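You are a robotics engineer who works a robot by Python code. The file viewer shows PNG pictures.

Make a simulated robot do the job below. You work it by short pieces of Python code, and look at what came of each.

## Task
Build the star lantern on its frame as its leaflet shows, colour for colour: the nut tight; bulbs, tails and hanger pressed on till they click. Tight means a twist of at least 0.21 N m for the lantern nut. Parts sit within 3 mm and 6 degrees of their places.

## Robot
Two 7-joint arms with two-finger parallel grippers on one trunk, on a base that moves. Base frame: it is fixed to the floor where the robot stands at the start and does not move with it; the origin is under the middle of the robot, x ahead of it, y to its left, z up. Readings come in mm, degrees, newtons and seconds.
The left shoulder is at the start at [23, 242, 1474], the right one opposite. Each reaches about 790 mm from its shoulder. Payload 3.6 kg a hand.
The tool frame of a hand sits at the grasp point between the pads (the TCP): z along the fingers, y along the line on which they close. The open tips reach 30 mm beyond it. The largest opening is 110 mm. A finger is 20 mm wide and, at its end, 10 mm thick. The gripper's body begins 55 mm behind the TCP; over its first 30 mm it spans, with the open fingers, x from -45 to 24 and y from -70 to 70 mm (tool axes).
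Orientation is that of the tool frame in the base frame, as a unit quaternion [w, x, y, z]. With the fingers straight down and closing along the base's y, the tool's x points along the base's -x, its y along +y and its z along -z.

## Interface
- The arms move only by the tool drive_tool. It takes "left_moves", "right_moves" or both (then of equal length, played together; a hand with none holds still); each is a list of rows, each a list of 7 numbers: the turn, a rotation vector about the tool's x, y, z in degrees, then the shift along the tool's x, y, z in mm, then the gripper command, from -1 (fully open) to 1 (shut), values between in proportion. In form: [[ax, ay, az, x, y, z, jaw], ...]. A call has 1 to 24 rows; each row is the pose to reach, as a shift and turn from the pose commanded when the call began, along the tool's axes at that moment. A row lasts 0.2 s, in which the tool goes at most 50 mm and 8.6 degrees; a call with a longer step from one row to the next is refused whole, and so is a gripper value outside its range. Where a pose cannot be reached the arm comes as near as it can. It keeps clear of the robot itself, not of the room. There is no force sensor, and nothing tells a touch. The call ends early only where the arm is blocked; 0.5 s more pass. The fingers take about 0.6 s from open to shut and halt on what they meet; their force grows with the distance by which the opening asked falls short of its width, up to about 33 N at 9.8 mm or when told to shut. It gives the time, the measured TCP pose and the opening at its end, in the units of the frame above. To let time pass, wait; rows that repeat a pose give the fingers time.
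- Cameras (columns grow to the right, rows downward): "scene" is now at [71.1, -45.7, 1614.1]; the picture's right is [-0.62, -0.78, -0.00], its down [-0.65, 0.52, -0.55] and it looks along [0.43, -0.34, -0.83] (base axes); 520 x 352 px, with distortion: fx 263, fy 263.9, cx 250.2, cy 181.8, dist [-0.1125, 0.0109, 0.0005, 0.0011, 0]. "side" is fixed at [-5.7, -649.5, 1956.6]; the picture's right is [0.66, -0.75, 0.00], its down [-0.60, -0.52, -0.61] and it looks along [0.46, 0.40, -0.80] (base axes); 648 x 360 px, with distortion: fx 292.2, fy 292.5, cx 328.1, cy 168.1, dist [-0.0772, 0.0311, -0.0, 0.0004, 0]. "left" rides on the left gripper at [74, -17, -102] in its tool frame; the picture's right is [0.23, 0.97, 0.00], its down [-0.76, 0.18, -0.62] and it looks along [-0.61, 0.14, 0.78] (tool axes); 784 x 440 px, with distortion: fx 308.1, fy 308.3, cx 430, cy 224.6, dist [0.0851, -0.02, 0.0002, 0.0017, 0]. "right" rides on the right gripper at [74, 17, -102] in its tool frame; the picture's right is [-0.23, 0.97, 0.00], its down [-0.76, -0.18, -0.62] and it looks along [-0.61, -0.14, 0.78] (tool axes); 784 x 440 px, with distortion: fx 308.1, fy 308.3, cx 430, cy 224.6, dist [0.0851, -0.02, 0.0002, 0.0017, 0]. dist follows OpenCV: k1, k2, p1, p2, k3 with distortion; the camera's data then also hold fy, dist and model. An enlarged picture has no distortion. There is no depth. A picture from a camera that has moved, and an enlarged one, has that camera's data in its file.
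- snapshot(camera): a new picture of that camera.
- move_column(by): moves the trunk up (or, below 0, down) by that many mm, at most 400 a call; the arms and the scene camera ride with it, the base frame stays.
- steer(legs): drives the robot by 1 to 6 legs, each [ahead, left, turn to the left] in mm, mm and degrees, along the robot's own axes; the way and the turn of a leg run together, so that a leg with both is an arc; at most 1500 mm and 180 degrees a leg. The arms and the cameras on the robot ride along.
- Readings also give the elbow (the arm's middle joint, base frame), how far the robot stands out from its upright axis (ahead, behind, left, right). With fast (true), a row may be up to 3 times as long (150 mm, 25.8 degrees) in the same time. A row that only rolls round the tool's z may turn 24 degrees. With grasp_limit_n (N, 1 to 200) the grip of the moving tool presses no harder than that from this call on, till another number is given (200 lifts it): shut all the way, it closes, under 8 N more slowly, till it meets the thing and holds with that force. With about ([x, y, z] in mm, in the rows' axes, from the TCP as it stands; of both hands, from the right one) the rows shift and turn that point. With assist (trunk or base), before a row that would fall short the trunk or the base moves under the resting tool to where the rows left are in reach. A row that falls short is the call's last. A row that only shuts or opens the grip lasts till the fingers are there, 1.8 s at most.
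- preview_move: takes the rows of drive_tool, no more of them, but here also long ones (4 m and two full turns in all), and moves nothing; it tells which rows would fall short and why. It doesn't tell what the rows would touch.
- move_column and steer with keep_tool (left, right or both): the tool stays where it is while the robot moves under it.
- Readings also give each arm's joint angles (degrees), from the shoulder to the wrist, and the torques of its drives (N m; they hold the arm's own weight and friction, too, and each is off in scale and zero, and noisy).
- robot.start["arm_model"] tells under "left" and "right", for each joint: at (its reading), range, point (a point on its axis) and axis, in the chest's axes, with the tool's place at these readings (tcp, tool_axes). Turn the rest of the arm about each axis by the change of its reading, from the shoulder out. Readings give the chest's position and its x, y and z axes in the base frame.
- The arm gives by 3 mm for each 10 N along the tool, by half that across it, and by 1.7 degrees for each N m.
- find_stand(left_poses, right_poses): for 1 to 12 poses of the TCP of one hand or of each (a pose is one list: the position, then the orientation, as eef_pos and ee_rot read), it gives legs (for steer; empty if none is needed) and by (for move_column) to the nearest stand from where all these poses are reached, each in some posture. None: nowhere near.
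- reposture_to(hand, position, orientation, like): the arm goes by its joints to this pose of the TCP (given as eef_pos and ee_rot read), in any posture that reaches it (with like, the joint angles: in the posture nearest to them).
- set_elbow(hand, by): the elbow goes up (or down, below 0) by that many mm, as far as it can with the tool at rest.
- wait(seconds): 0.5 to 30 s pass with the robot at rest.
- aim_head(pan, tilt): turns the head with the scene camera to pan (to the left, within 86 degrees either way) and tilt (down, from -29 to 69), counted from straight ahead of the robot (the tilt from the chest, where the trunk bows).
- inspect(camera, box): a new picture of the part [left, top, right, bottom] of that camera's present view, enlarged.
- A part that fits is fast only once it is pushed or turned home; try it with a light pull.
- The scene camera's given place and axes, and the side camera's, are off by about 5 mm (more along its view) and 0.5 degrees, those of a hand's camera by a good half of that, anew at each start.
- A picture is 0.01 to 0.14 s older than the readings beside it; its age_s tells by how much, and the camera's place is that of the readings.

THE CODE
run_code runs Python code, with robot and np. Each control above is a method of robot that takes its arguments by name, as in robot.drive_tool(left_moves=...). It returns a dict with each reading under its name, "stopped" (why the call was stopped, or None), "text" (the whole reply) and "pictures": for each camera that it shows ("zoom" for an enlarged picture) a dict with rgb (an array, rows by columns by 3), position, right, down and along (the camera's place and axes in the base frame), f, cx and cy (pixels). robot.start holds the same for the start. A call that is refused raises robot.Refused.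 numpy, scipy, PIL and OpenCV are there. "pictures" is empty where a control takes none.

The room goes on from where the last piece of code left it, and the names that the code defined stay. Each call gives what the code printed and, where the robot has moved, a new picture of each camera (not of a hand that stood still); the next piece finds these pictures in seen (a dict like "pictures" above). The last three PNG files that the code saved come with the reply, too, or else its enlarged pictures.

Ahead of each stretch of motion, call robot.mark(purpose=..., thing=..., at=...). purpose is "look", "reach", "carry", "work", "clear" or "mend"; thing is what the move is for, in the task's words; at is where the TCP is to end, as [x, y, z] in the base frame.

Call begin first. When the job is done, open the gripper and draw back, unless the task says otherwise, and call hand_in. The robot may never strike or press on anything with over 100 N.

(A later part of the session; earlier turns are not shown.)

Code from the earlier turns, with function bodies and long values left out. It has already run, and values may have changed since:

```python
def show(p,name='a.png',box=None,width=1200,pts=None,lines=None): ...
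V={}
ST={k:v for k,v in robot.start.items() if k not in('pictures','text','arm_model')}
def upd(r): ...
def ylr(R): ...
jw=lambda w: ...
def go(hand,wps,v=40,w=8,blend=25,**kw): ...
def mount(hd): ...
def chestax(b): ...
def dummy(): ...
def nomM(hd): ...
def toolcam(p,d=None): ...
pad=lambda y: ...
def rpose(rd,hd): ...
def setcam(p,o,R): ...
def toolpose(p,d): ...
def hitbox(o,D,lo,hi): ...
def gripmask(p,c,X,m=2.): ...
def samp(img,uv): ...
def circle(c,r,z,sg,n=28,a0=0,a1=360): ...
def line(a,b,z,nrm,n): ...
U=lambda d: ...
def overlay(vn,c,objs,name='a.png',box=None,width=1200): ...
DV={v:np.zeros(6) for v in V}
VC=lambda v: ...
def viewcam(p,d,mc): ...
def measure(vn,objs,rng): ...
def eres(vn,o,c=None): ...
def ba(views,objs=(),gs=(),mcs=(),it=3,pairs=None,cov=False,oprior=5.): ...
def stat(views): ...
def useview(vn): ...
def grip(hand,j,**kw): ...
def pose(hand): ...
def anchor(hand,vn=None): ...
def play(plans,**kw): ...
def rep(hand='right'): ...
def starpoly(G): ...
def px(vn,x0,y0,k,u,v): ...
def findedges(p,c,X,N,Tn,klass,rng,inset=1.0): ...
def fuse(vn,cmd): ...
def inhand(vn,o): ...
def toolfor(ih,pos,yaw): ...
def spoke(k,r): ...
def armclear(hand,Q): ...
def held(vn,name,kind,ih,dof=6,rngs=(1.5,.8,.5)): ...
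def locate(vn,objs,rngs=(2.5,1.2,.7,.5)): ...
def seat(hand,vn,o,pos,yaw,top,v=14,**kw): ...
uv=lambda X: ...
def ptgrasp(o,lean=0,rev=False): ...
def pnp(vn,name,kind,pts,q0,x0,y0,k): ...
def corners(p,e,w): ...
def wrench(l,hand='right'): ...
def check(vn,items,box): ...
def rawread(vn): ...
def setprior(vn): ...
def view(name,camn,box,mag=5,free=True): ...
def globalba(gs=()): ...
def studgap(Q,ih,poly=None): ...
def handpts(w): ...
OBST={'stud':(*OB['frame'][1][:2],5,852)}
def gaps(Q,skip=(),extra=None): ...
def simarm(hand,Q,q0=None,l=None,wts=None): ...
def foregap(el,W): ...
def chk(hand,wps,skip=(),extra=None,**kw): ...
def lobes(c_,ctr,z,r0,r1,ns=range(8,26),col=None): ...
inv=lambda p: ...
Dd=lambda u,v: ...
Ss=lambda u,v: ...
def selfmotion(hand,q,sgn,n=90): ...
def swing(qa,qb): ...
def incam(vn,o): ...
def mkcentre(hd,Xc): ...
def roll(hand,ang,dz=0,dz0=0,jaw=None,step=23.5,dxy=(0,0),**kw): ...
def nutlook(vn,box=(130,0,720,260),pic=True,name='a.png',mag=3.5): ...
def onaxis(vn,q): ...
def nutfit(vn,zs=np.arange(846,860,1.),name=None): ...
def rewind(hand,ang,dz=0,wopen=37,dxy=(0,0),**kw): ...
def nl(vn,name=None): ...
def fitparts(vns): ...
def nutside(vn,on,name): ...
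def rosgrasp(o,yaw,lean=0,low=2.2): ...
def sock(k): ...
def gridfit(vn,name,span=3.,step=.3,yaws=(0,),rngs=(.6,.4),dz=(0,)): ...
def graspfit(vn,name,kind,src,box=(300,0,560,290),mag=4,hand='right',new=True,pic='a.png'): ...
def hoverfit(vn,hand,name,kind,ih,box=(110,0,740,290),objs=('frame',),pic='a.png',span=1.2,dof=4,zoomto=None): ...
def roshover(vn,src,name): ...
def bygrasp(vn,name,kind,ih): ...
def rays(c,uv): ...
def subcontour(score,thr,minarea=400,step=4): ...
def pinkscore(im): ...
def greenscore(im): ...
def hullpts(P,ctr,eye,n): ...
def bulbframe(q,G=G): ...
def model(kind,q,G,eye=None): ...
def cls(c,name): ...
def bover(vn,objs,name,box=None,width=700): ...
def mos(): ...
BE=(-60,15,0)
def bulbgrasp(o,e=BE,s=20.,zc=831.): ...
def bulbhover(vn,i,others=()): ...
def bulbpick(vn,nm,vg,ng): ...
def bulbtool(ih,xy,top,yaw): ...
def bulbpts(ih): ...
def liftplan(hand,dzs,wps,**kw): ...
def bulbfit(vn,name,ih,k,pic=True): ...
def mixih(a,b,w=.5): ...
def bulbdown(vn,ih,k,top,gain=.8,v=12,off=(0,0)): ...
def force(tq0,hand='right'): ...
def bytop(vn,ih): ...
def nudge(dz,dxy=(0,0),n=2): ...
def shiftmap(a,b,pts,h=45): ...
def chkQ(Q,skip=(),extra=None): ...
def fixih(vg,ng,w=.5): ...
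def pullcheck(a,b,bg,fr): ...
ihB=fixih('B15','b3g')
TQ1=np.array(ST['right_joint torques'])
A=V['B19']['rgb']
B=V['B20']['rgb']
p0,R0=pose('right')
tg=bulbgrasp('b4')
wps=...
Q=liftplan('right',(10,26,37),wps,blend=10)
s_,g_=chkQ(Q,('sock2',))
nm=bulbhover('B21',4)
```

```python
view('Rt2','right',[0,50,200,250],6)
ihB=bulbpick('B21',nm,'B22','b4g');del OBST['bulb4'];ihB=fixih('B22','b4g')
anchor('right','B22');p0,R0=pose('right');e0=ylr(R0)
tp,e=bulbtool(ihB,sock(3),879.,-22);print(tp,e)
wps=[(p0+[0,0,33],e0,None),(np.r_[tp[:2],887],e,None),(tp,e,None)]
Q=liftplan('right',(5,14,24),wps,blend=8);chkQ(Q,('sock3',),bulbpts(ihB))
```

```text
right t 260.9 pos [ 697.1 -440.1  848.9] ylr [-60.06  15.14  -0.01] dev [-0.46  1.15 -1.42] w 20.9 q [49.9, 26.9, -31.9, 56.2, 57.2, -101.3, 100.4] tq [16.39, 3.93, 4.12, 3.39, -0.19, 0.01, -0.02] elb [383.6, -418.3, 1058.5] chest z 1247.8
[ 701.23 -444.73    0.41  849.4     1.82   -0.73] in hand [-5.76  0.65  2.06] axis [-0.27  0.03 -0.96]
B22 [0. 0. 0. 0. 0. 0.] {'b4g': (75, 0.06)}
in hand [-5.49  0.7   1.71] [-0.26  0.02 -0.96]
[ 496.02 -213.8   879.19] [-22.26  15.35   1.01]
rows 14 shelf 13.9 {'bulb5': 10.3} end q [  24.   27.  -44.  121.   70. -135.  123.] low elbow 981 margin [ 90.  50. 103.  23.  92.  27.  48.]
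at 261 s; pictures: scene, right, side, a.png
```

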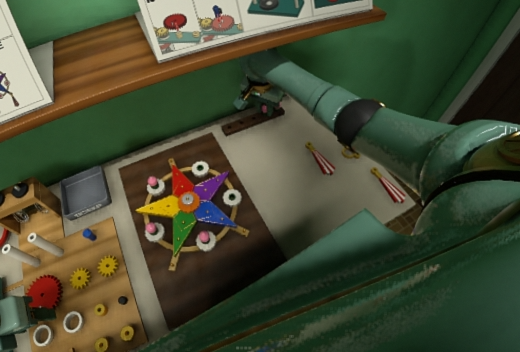

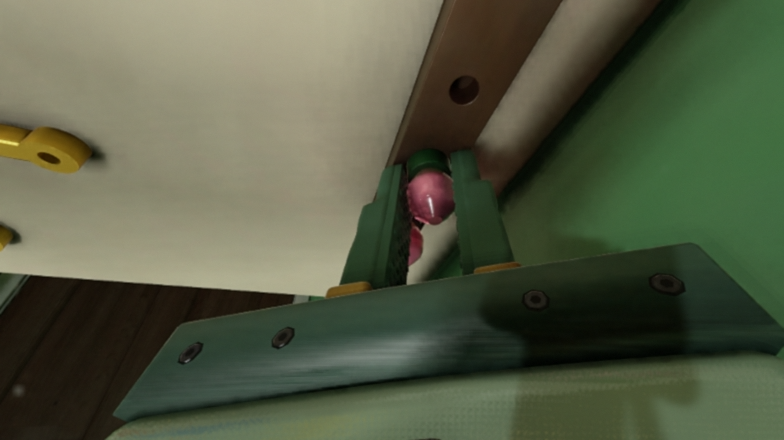

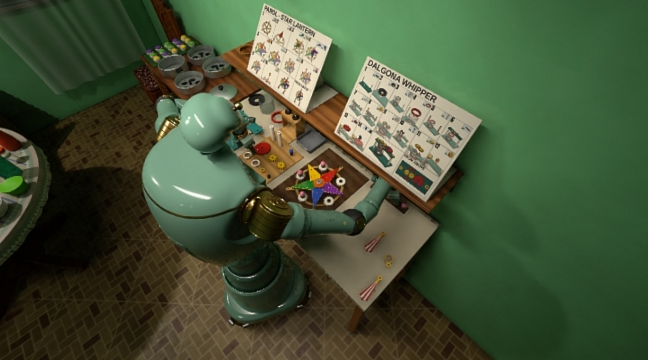

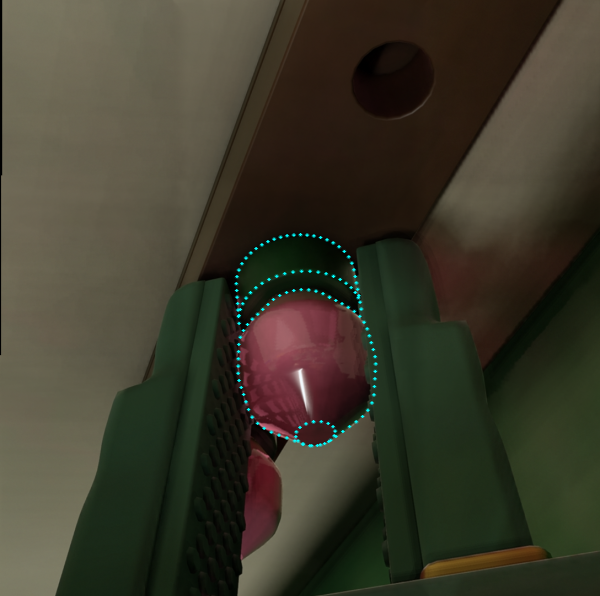

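```python
e[2]=0.5
wps=[(p0+[0,0,33],e0,None),(np.r_[tp[:2],887],e,None),(tp,e,None)]
Q=liftplan('right',(5,14,24),wps,blend=8)
robot.mark(purpose='carry',thing='pink bulb into socket',at=[float(x) for x in tp-[0,0,15]])
play({'right':Q});rep('right')
i2=bulbfit('B23','b4a',ihB,3);print('top by grasp',bytop('B23',ihB),sock(3))
```

```text
right t 264.2 pos [ 495.7 -213.7  880. ] ylr [-22.28  15.23   0.54] dev [-0.32  0.1   0.81] w 20.9 q [24.3, 27.3, -44.7, 120.5, 70.4, -135.8, 124.0] tq [8.95, 1.61, 4.41, 4.48, -0.08, 0.0, 0.02] elb [277.1, -416.7, 983.8] chest z 1248.2
B23 [ 0.94  0.05  0.01  0.02 -0.04  0.08] {'frameB': (100, 0.09), 'redF': (128, 0.03), 'bluF': (100, 0.04), 'purF': (87, 0.03), 'oraF': (65, 0.08)}
bulb [ 503.81 -216.65  -22.34  877.79    1.54   -1.39] in hand [-6.87  0.38  3.52] [-0.29  0.03 -0.96] | stem end [ 502.38 -217.16  835.82] off [ 0.76 -1.86]
B23z [ 0.94  0.05  0.01  0.02 -0.04  0.08] {'b4a': (69, 0.08)}
top by grasp [ 502.25 -215.68  879.18] [ 501.62 -215.3 ]
at 264 s; pictures: scene, right, side, a.png
```

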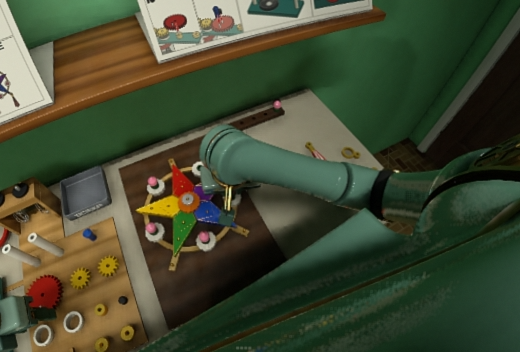

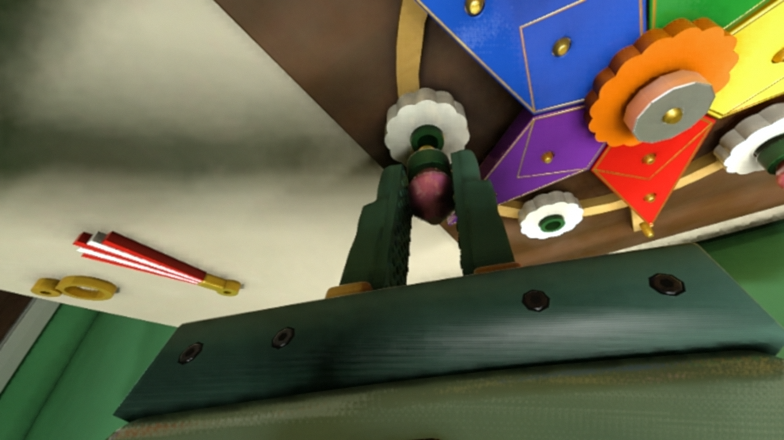

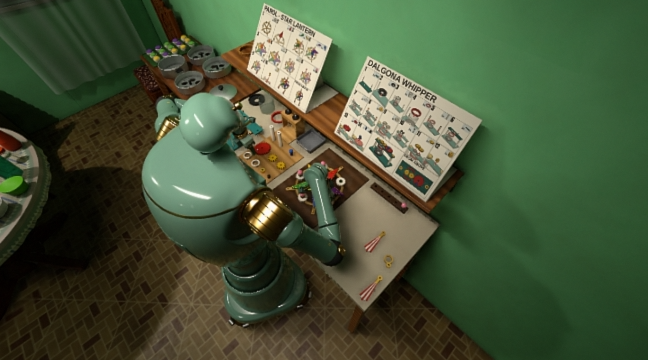

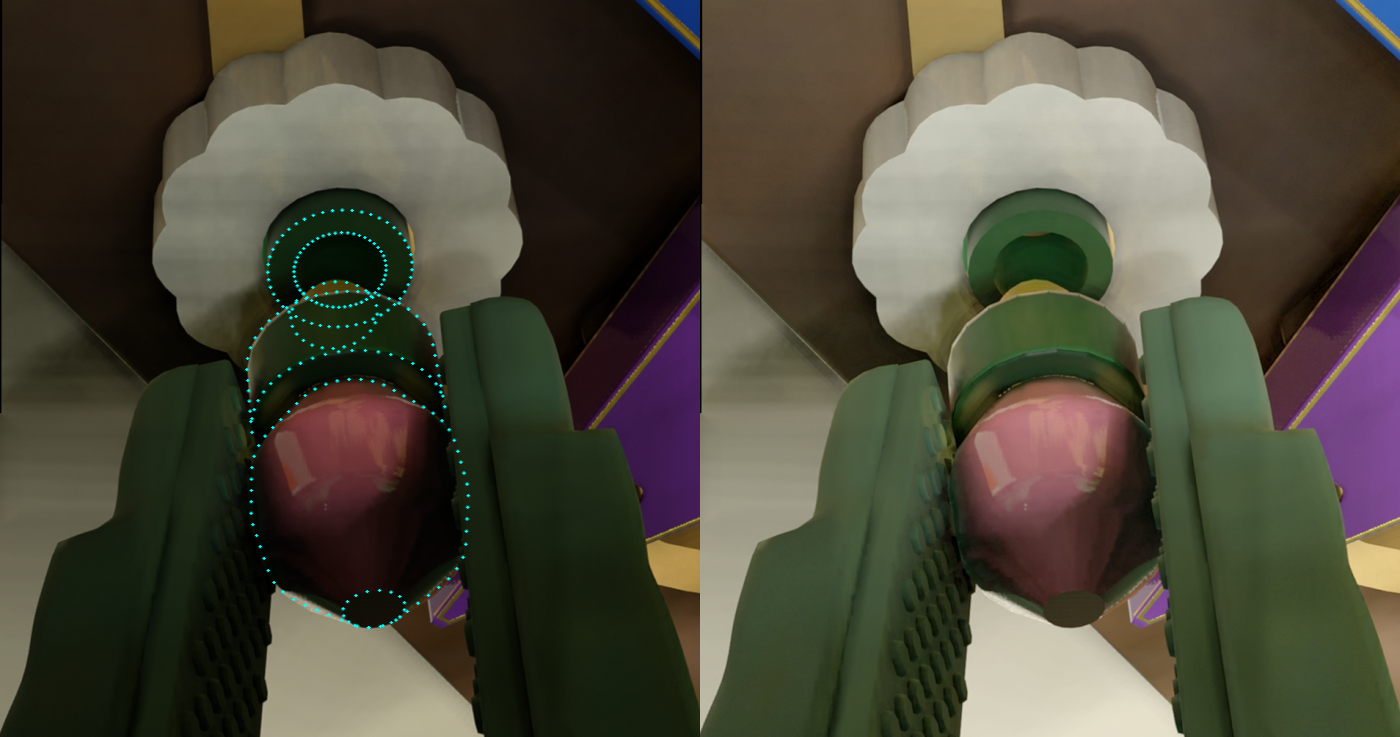

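```python
view('Rt3','right',[20,210,260,320],6);DV['Rt3'][:]=DV['B23']
ax=np.array([-.263,i2[1][1,2],-.964]);ax/=np.linalg.norm(ax);ihB=mixih((ihB[0],np.c_[ax,ax,ax]),(ihB[0],np.c_[ax,ax,ax]));print(ihB[0],ihB[1][:,2])
anchor('right','B23');p0,R0=pose('right');tp,e=bulbtool(ihB,sock(3),870.,-22.1);print(tp-p0,e,ylr(R0))
TQ0=np.array(ST['right_joint torques'])
tp[:2]+=[-.2,-.1]
go('right',[(np.r_[tp[:2],p0[2]-2],e,None),(tp,e,None)],v=12,blend=1);rep('right');print('force',force(TQ0))
i3=bulbfit('B24','b4b',ihB,3,pic=False);print('top by grasp',bytop('B24',ihB),sock(3));dummy()
```

```text
[-5.49  0.7   1.71] [-0.26  0.03 -0.96]
[-0.64  0.38 -9.2 ] [-22.64  15.25   2.06] [-22.28  15.25   0.62]
right t 265.2 pos [ 494.9 -213.8  870.7] ylr [-22.74  15.42   2.06] dev [-0.92  0.1   0.52] w 20.9 q [23.0, 28.2, -44.8, 120.3, 66.4, -130.3, 120.8] tq [9.52, 0.84, 4.16, 4.31, -0.12, -0.05, 0.05] elb [270.9, -420.7, 980.3] chest z 1248.2
force [0.44 0.15 0.01]
B24 [ 0.09 -0.05  0.52  0.02 -0.07  0.03] {'frameB': (76, 0.12), 'redF': (129, 0.02), 'bluF': (119, 0.03), 'purF': (83, 0.03), 'oraF': (57, 0.06)}
bulb [ 502.51 -216.63  -21.86  869.43    1.67    0.55] in hand [-6.86  0.33  3.46] [-0.29  0.03 -0.96] | stem end [ 501.52 -215.8   827.44] off [-0.09 -0.5 ]
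B24z [ 0.09 -0.05  0.52  0.02 -0.07  0.03] {'b4b': (70, 0.05)}
top by grasp [ 500.98 -215.66  870.76] [ 501.62 -215.3 ]
at 265 s; pictures: scene, right, side, z.png
```

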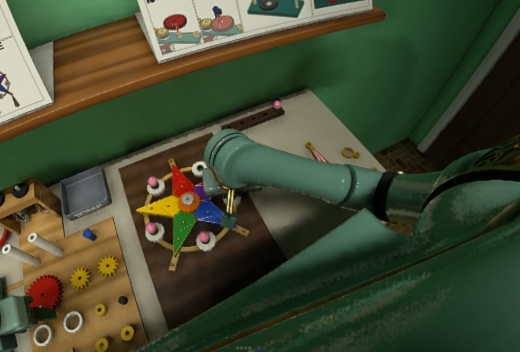

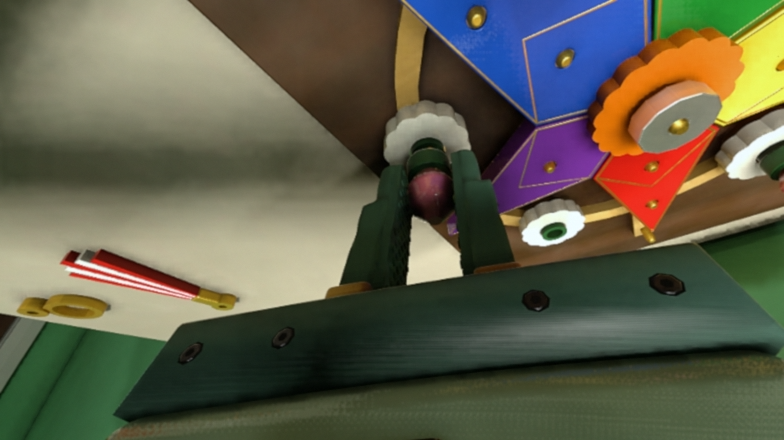

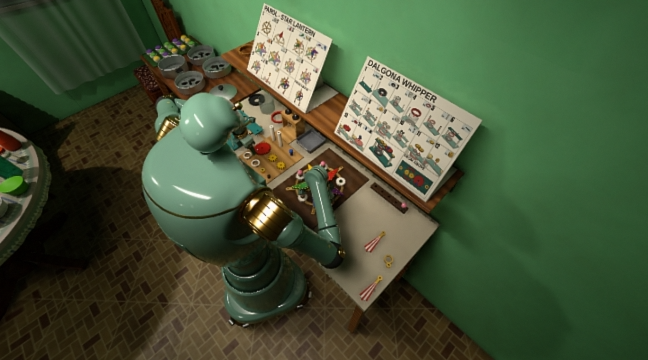

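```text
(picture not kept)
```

```python
TQ1=np.array(ST['right_joint torques'])
robot.mark(purpose='work',thing='press pink bulb till it clicks',at=[495.5,-213.6,864.5])
bulbdown('B24',ihB,3,859.3,gain=.6,v=10)
print('force',force(TQ1))
i4=bulbfit('B25','b4c',ihB,3);print('top by grasp',bytop('B25',ihB),sock(3))
```

```text
top [ 500.98 -215.66  870.76] stem [ 501.14 -215.65  827.76] shift [  0.29   0.21 -11.46]
right t 266.2 pos [ 493.5 -214.6  864. ] ylr [-22.92  15.6    2.36] dev [-2.17 -0.66  4.54] w 20.9 q [22.6, 28.4, -45.3, 119.3, 64.1, -127.5, 119.0] tq [4.67, 2.61, 2.3, 0.73, 0.24, -0.15, 0.06] elb [269.4, -421.5, 980.7] chest z 1247.4
wrench [0.46 0.4  0.06]
force [  0.09  -1.9  -12.9 ]
B25 [ 1.6   0.45  0.03 -0.04 -0.02  0.08] {'frameB': (45, 0.11), 'redF': (126, 0.02), 'bluF': (122, 0.04), 'purF': (81, 0.02), 'oraF': (51, 0.05)}
bulb [ 502.73 -216.04  -21.88  863.29    1.14    0.26] in hand [-6.58  0.52  3.  ] [-0.29  0.03 -0.96] | stem end [ 502.02 -215.55  821.3 ] off [ 0.41 -0.25]
B25z [ 1.6   0.45  0.03 -0.04 -0.02  0.08] {'b4c': (72, 0.04)}
top by grasp [ 501.49 -215.37  864.24] [ 501.62 -215.3 ]
at 266 s; pictures: scene, right, side, a.png
```

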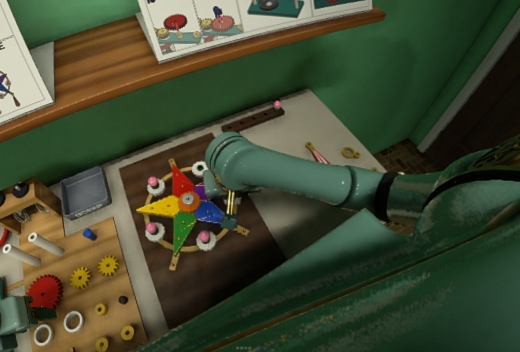

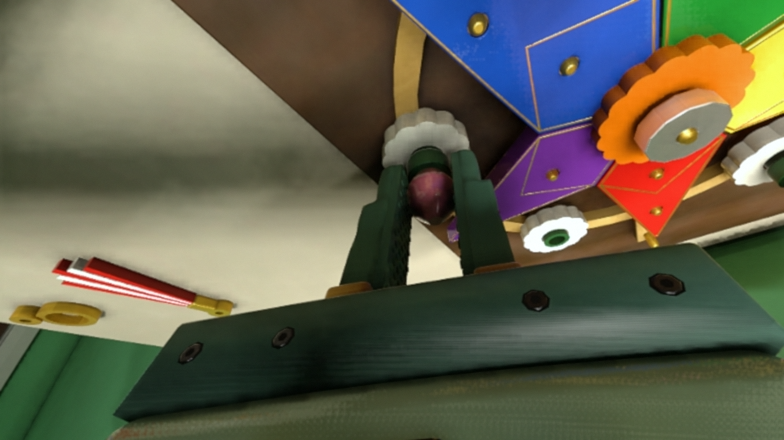

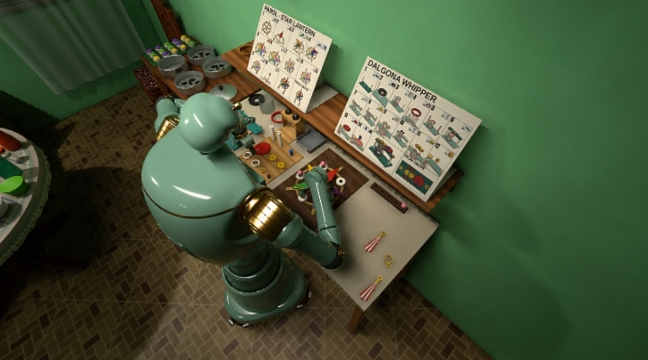

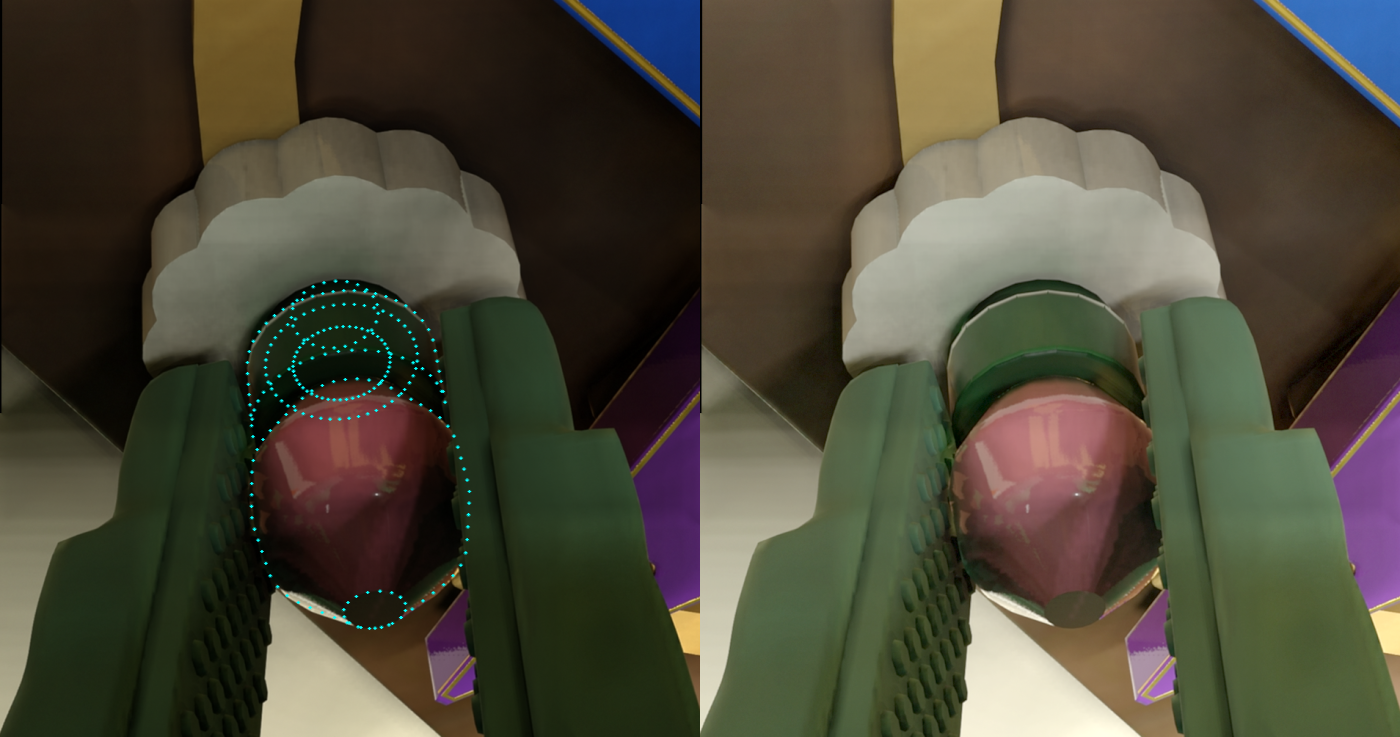

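```python
def diffpic(a,b,name='a.png'):
    A=V[a]['rgb'];B=V[b]['rgb'];show(np.clip(128+3*(B.astype(int)-A),0,255).astype(np.uint8),name,width=1100)
robot.mark(purpose='work',thing='light pull on pink bulb',at=[495.5,-213.6,867])
nudge(8.0);rep('right');print('force',force(TQ1),wrench(ST,'right')[0])
i5=bulbfit('B26','b4d',ihB,3,pic=False);print('top by grasp',bytop('B26',ihB))
pullcheck('B25','B26',[(130,275),(250,75)],[(428,115),(478,24),(686,134),(553,236)]);diffpic('B25','B26')
```

```text
right t 267.1 pos [ 495.4 -213.8  865.6] ylr [-22.73  15.3    2.03] dev [-0.27  0.14 -1.86] w 20.9 q [22.8, 28.3, -45.1, 119.5, 65.1, -128.6, 119.6] tq [9.85, 2.3, 5.22, 5.02, -0.34, -0.6, 0.07] elb [271.4, -422.1, 981.8] chest z 1249.1
force [-2.55 -3.07  4.65] [ 0.78 -0.12  0.07]
B26 [ 0.05 -0.18 -0.81  0.17 -0.15  0.01] {'frameB': (47, 0.09), 'redF': (125, 0.03), 'bluF': (122, 0.04), 'purF': (81, 0.05), 'oraF': (51, 0.05)}
bulb [ 502.87 -216.11  -21.97  863.28    1.31    0.18] in hand [-6.65  0.5   3.18] [-0.29  0.04 -0.96] | stem end [ 502.04 -215.63  821.29] off [ 0.42 -0.33]
B26z [ 0.05 -0.18 -0.81  0.17 -0.15  0.01] {'b4d': (69, 0.04)}
top by grasp [ 501.54 -215.39  864.39]
room [[4.400000095367432, -5.5], [28.100000381469727, 13.199999809265137]]
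lantern [[0.10000000149011612, 0.4000000059604645], [-0.5, -0.4000000059604645], [-0.30000001192092896, -0.6000000238418579], [0.6000000238418579, 2.299999952316284]]
at 267 s; pictures: scene, side, a.png
```

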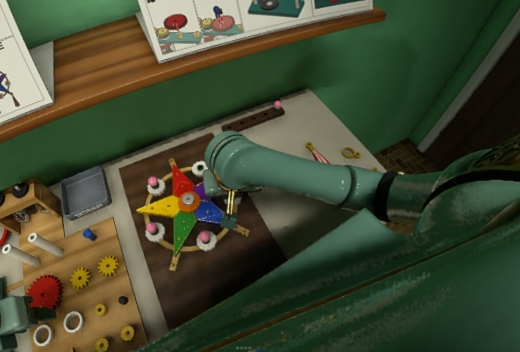

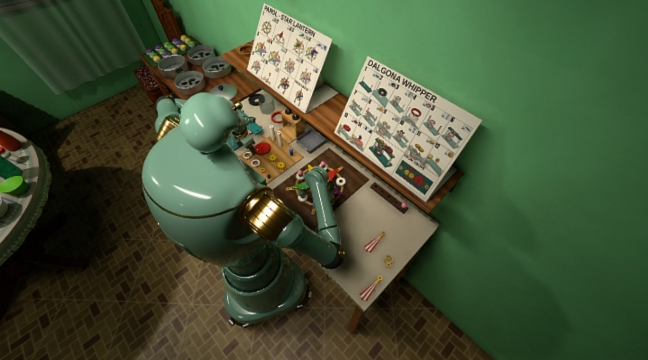

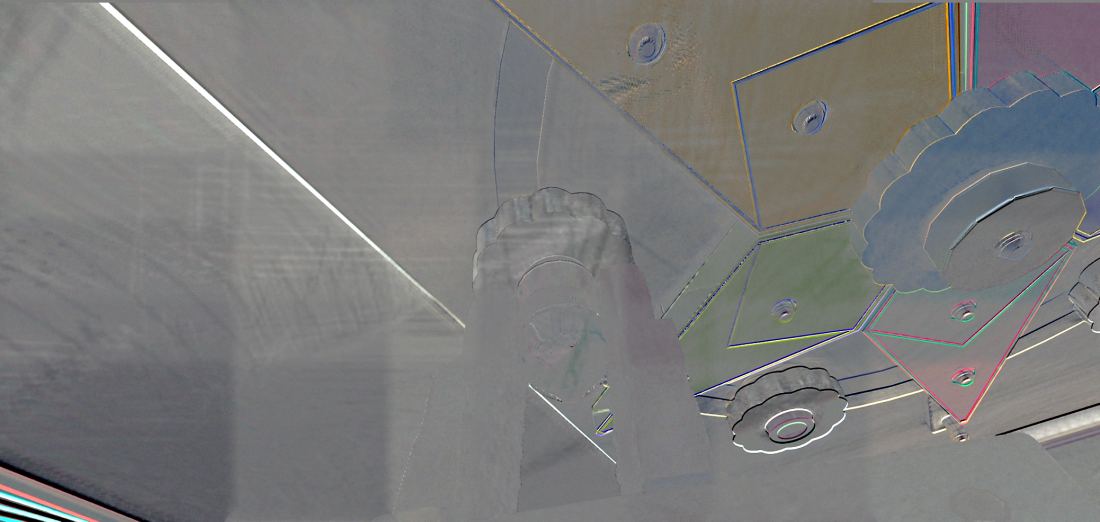

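```python
OBST['bulbS3']=(*sock(3),11.3,864)
robot.mark(purpose='clear',thing='pink bulb',at=[510,-222,903])
nudge(-2.9,n=1);grip('right',jw(38))
anchor('right');p0,R0=pose('right');tg=bulbgrasp('b5')
wps=[(p0+np.r_[14*U(-30),40],(-22,15,0),None),((560,-300,890),(-38,15,0),None),((610,-375,883),(-52,15,0),None),(np.r_[tg[:2]-30*U(-60),883],BE,jw(40)),(np.r_[tg[:2],883],BE,None),(np.r_[tg[:2],873],BE,None)]
Q=liftplan('right',(10,26,37),wps,blend=10);s_,g_=chkQ(Q,('sock3',))
assert s_>8 and g_>5
robot.mark(purpose='reach',thing='pink bulb',at=[float(x) for x in tg])
play({'right':Q});rep('right')
nm=bulbhover('B27',5)
```

```text
rows 14 shelf 12.7 {'bulb5': 8.7, 'bulbS3': 5.8} end q [  50.   31.  -29.   57.   60. -103.   96.] low elbow 983 margin [ 89.  51. 103.  20.  85.  22.  44.]
right t 271.7 pos [ 694.5 -479.9  875.2] ylr [-59.82  15.34   0.07] dev [1.12 1.13 2.2 ] w 40.8 q [50.3, 30.5, -28.5, 57.0, 59.4, -103.2, 96.4] tq [15.99, 5.47, 4.14, 4.18, -0.19, 0.05, 0.06] elb [381.3, -435.5, 1070.0] chest z 1249.3
[ 696.18 -485.73] was [ 695.96 -485.51]
B27 [0. 0. 0. 0. 0. 0.] {'b5h': (132, 0.1)}
at 272 s; pictures: scene, right, side, a.png
```

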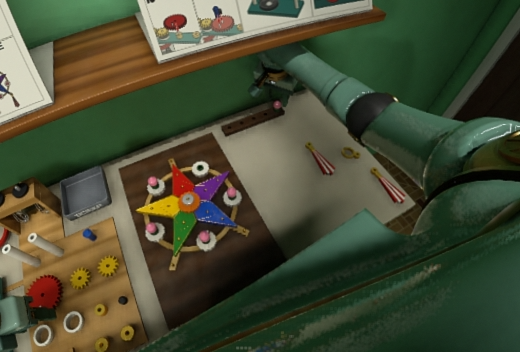

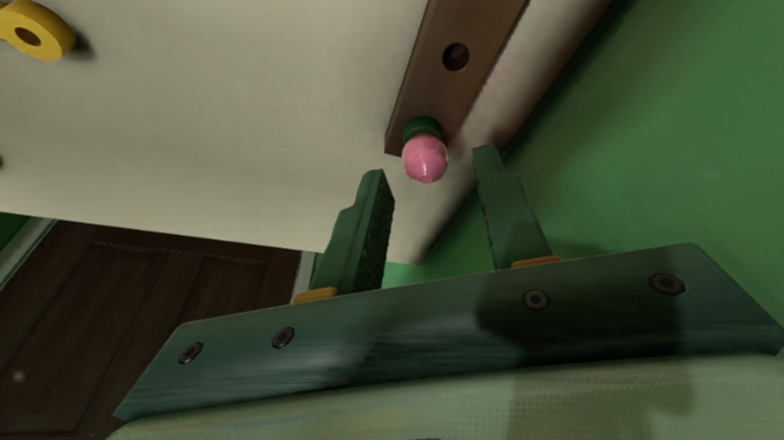

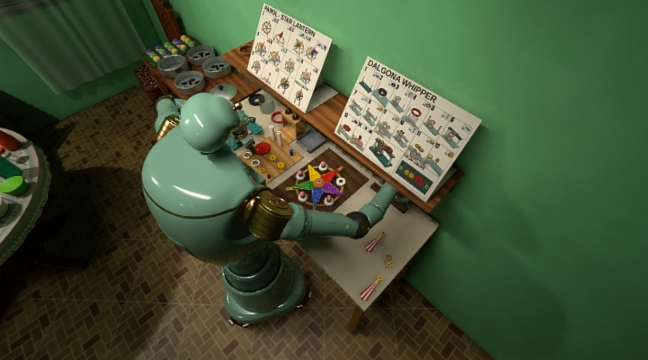

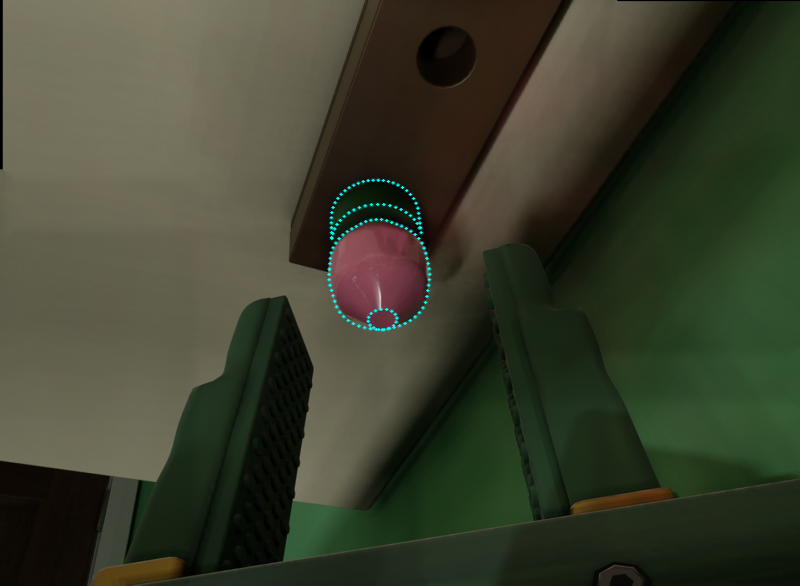

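```python
view('St','scene',[295,130,420,215],6);view('Dt','side',[350,222,405,310],6);view('Rt4','right',[0,0,130,110],6)
ihB=bulbpick('B27',nm,'B28','b5g');del OBST['bulb5'];ihB=fixih('B28','b5g')
anchor('right','B28');p0,R0=pose('right');e0=ylr(R0)
tp,e=bulbtool(ihB,sock(4),879.,-45);print(tp,e)
wps=[(p0+[0,0,33],e0,None),(np.r_[tp[:2],885],e,None),(tp,e,None)]
Q=liftplan('right',(5,14,24),wps,blend=8);chkQ(Q,('sock4',),bulbpts(ihB))
show(V['St'],'b.png',width=1100)
```

```text
right t 274.3 pos [ 694.8 -480.8  850.9] ylr [-59.8   15.14  -0.04] dev [1.21 0.45 0.58] w 20.9 q [50.1, 29.3, -29.6, 52.7, 56.8, -97.8, 93.6] tq [16.16, 4.26, 3.99, 4.15, -0.1, 0.08, 0.07] elb [383.0, -431.7, 1065.6] chest z 1248.5
[ 698.1  -486.43   -0.13  848.72    0.45    0.23] in hand [-5.54 -0.04  4.1 ] axis [-0.27  0.   -0.96]
B28 [0. 0. 0. 0. 0. 0.] {'b5g': (77, 0.05)}
in hand [-4.95  0.1   3.31] [-0.27  0.   -0.96]
[ 614.31 -184.1   880.88] [-45.02  15.39   0.07]
rows 14 shelf 13.8 {} end q [  39.    9.  -40.   88.   63. -135.  131.] low elbow 1000 margin [105.  32. 107.  50. 100.  29.  41.]
at 274 s; pictures: scene, right, side, a.png, b.png
```

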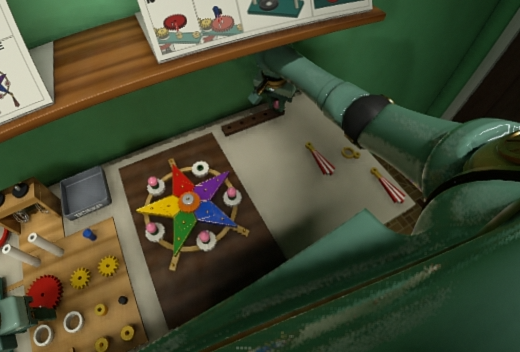

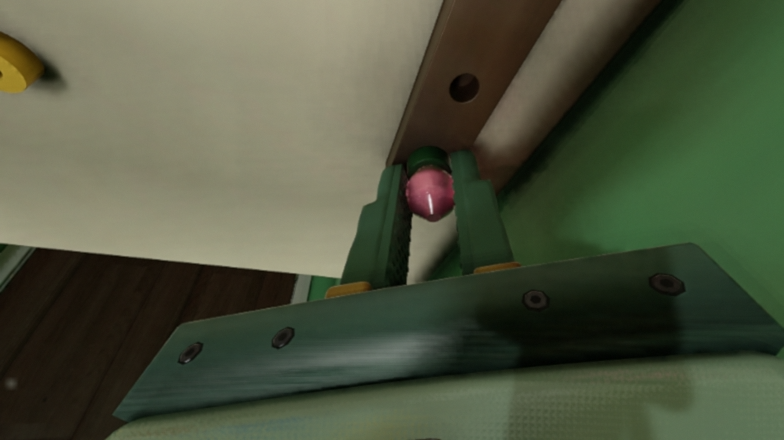

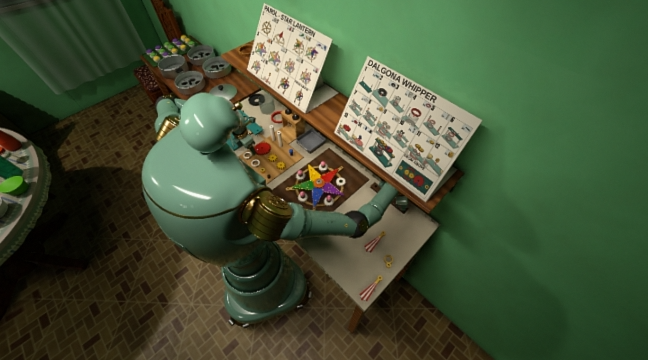

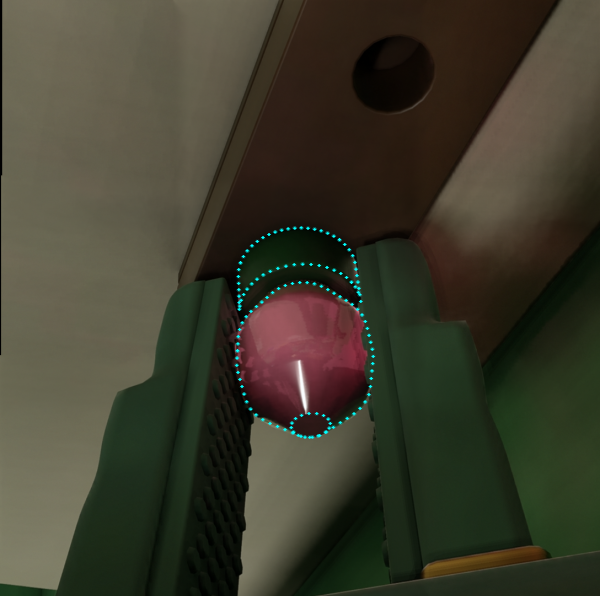

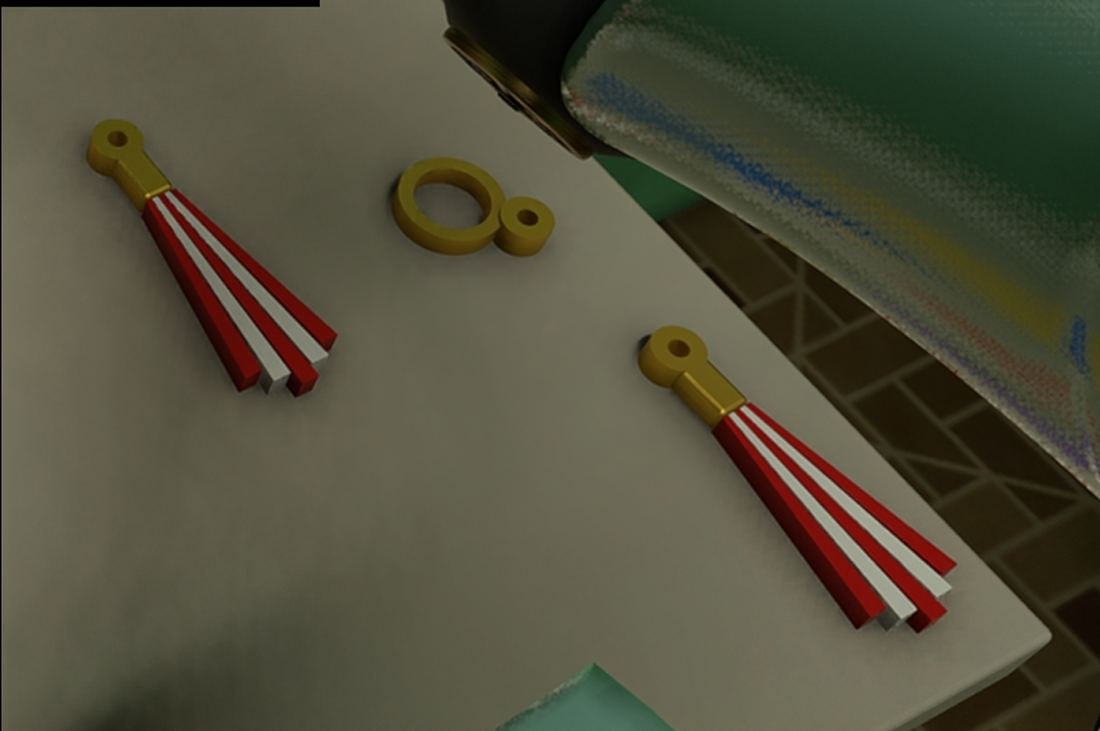

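```python
robot.mark(purpose='carry',thing='pink bulb into socket',at=[float(x) for x in tp-[0,0,15]])
play({'right':Q});rep('right')
i2=bulbfit('B29','b5a',ihB,4);print('top by grasp',bytop('B29',ihB),sock(4))
```

```text
right t 277.6 pos [ 613.6 -183.   879.9] ylr [-45.24  15.36   0.18] dev [-0.71  1.1  -0.98] w 20.9 q [38.8, 9.2, -39.7, 88.5, 63.1, -135.5, 132.4] tq [13.51, -2.08, 4.22, 5.12, -0.12, -0.12, 0.04] elb [356.0, -321.9, 997.5] chest z 1249.4
B29 [-0.11  0.29  0.39 -0.03  0.03 -0.03] {'frameB': (91, 0.08), 'redF': (81, 0.03), 'purF': (129, 0.03)}
bulb [ 617.63 -187.27  -45.14  878.19   -0.05    0.38] in hand [-4.83  0.05  3.13] [-0.26 -0.   -0.96] | stem end [ 617.86 -187.09  836.19] off [-0.52  0.94]
B29z [-0.11  0.29  0.39 -0.03  0.03 -0.03] {'b5a': (74, 0.1)}
top by grasp [ 617.79 -187.35  878.04] [ 618.38 -188.03]
at 278 s; pictures: scene, right, side, a.png
```

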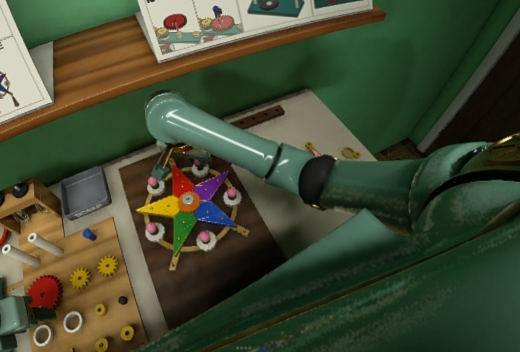

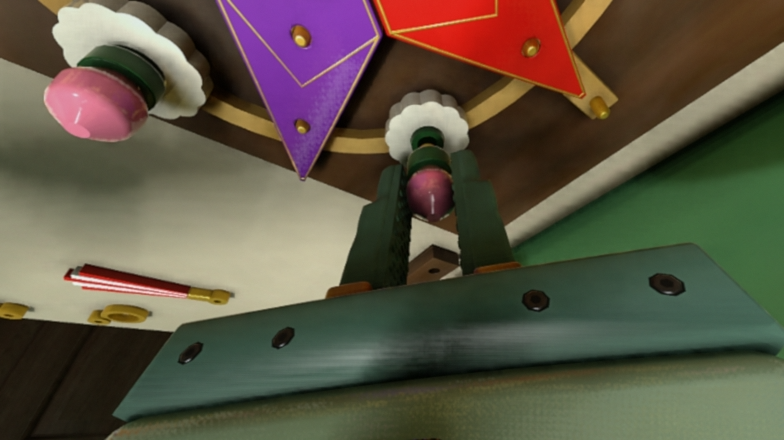

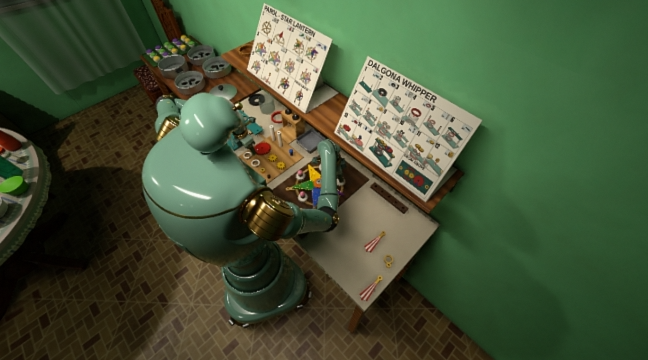

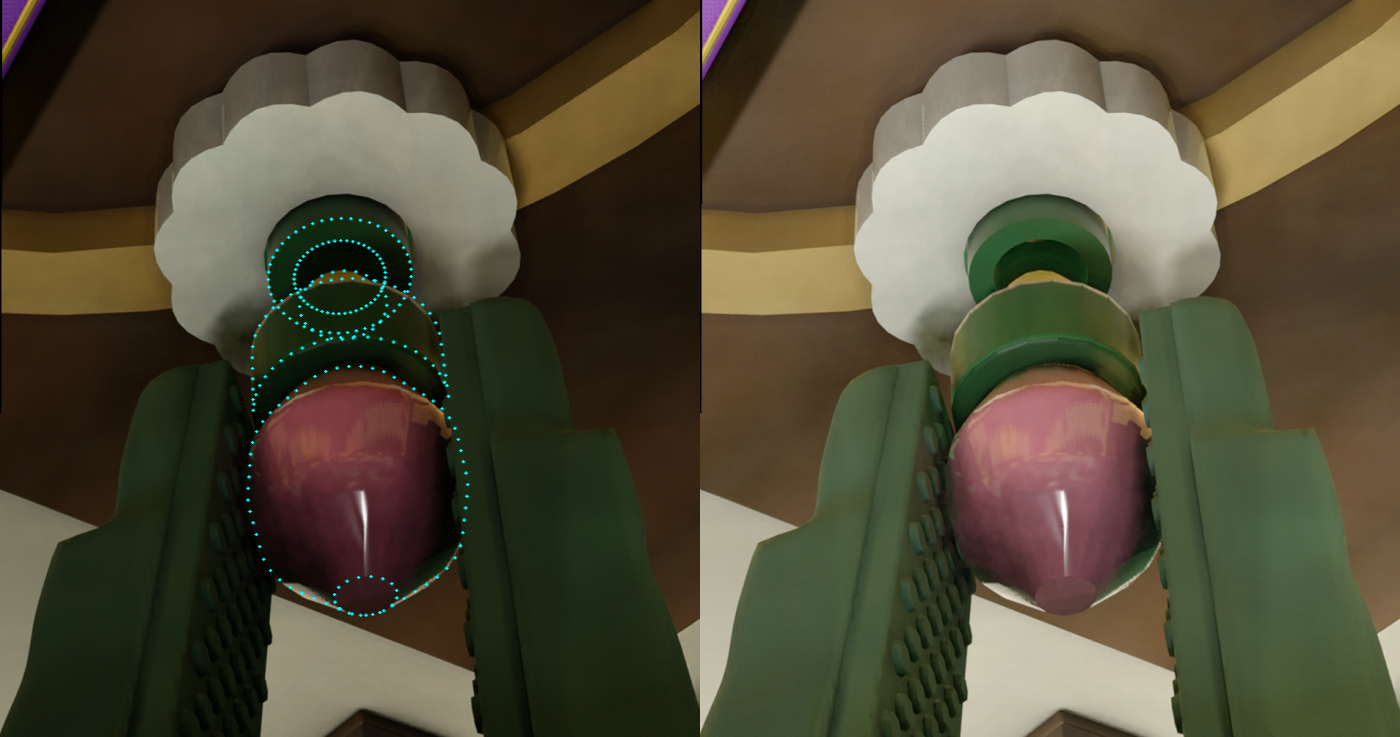

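```python
view('Rt5','right',[0,245,250,335],6);DV['Rt5'][:]=DV['B29']
TQ0=np.array(ST['right_joint torques'])
bulbdown('B29',ihB,4,869.5,gain=1.0,off=(-.1,-.15));print('force',force(TQ0))
i3=bulbfit('B30','b5b',ihB,4,pic=False);print('top by grasp',bytop('B30',ihB),sock(4));dummy()
```

```text
top [ 617.79 -187.35  878.04] stem [ 617.79 -187.3   835.04] shift [ 0.49 -0.88 -8.54]
right t 278.5 pos [ 614.3 -185.   872.8] ylr [-45.23  15.26   0.13] dev [ 0.07 -0.71  1.42] w 20.9 q [38.8, 9.7, -40.4, 87.3, 61.7, -132.7, 130.9] tq [14.25, -1.61, 3.66, 5.06, -0.26, -0.01, 0.01] elb [355.2, -325.7, 997.3] chest z 1249.4
wrench [-0.24 -0.3   0.01]
force [ 1.94  0.25 -0.95]
B30 [ 0.42  0.24 -0.56 -0.03  0.04 -0.01] {'frameB': (81, 0.1), 'redF': (82, 0.03), 'purF': (129, 0.02)}
bulb [ 619.27 -189.06  -45.63  870.04    0.55    0.28] in hand [-5.4  -0.11  3.86] [-0.27 -0.   -0.96] | stem end [ 619.14 -188.63  828.04] off [ 0.76 -0.6 ]
B30z [ 0.42  0.24 -0.56 -0.03  0.04 -0.01] {'b5b': (76, 0.05)}
top by grasp [ 619.01 -188.51  870.46] [ 618.38 -188.03]
at 279 s; pictures: scene, right, side, z.png
```

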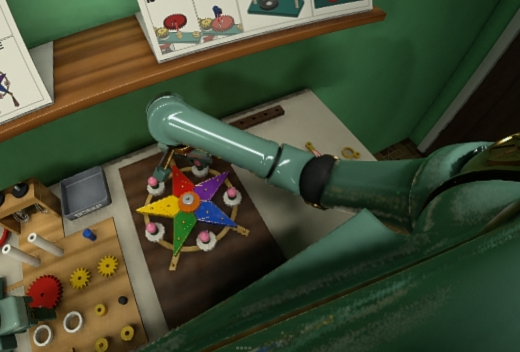

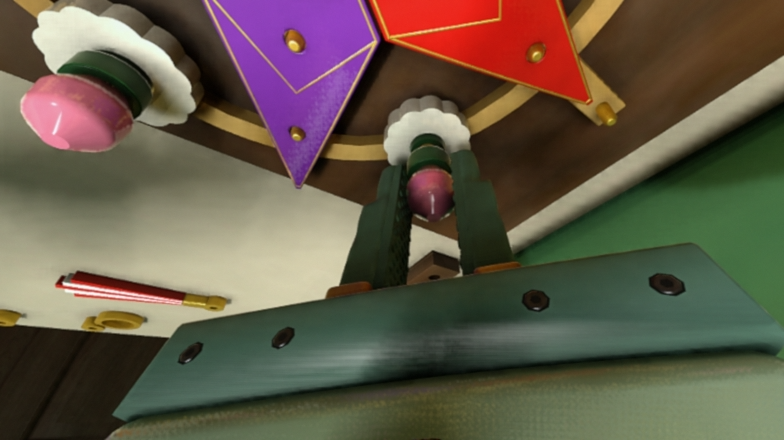

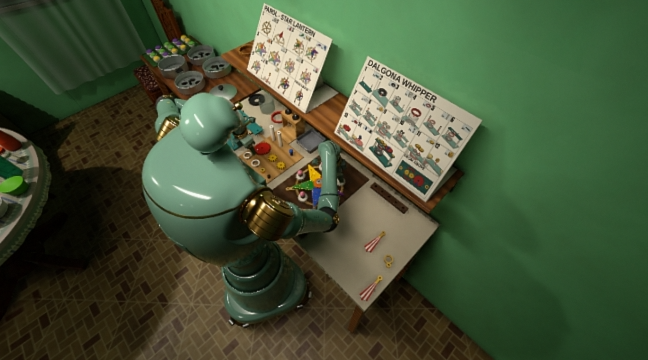

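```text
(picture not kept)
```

```python
TQ1=np.array(ST['right_joint torques'])
robot.mark(purpose='work',thing='press pink bulb till it clicks',at=[614.3,-184.3,866])
bulbdown('B30',ihB,4,859.3,gain=.7,v=10)
print('force',force(TQ1))
i4=bulbfit('B31','b5c',ihB,4);print('top by grasp',bytop('B31',ihB),sock(4))
```

```text
top [ 619.01 -188.51  870.46] stem [ 619.   -188.45  827.46] shift [ -0.44   0.3  -11.16]
right t 279.5 pos [ 614.2 -184.6  864.7] ylr [-45.3   15.69   0.32] dev [-0.32 -0.33  3.52] w 20.9 q [38.6, 9.9, -41.2, 86.4, 60.1, -130.2, 129.8] tq [10.24, -2.43, 2.0, 2.89, 0.61, 0.51, 0.07] elb [356.7, -324.8, 998.5] chest z 1248.8
wrench [-0.19  0.62  0.07]
force [-1.2   1.77 -8.32]
B31 [ 0.35  0.63  0.65  0.02  0.05 -0.01] {'frameB': (56, 0.08), 'redF': (85, 0.03), 'purF': (130, 0.03)}
bulb [ 619.01 -188.86  -45.47  863.35    0.85    0.37] in hand [-5.34 -0.01  3.52] [-0.28 -0.   -0.96] | stem end [ 618.76 -188.23  821.35] off [ 0.38 -0.2 ]
B31z [ 0.35  0.63  0.65  0.02  0.05 -0.01] {'b5c': (81, 0.06)}
top by grasp [ 618.79 -188.49  863.45] [ 618.38 -188.03]
at 280 s; pictures: scene, right, side, a.png
```

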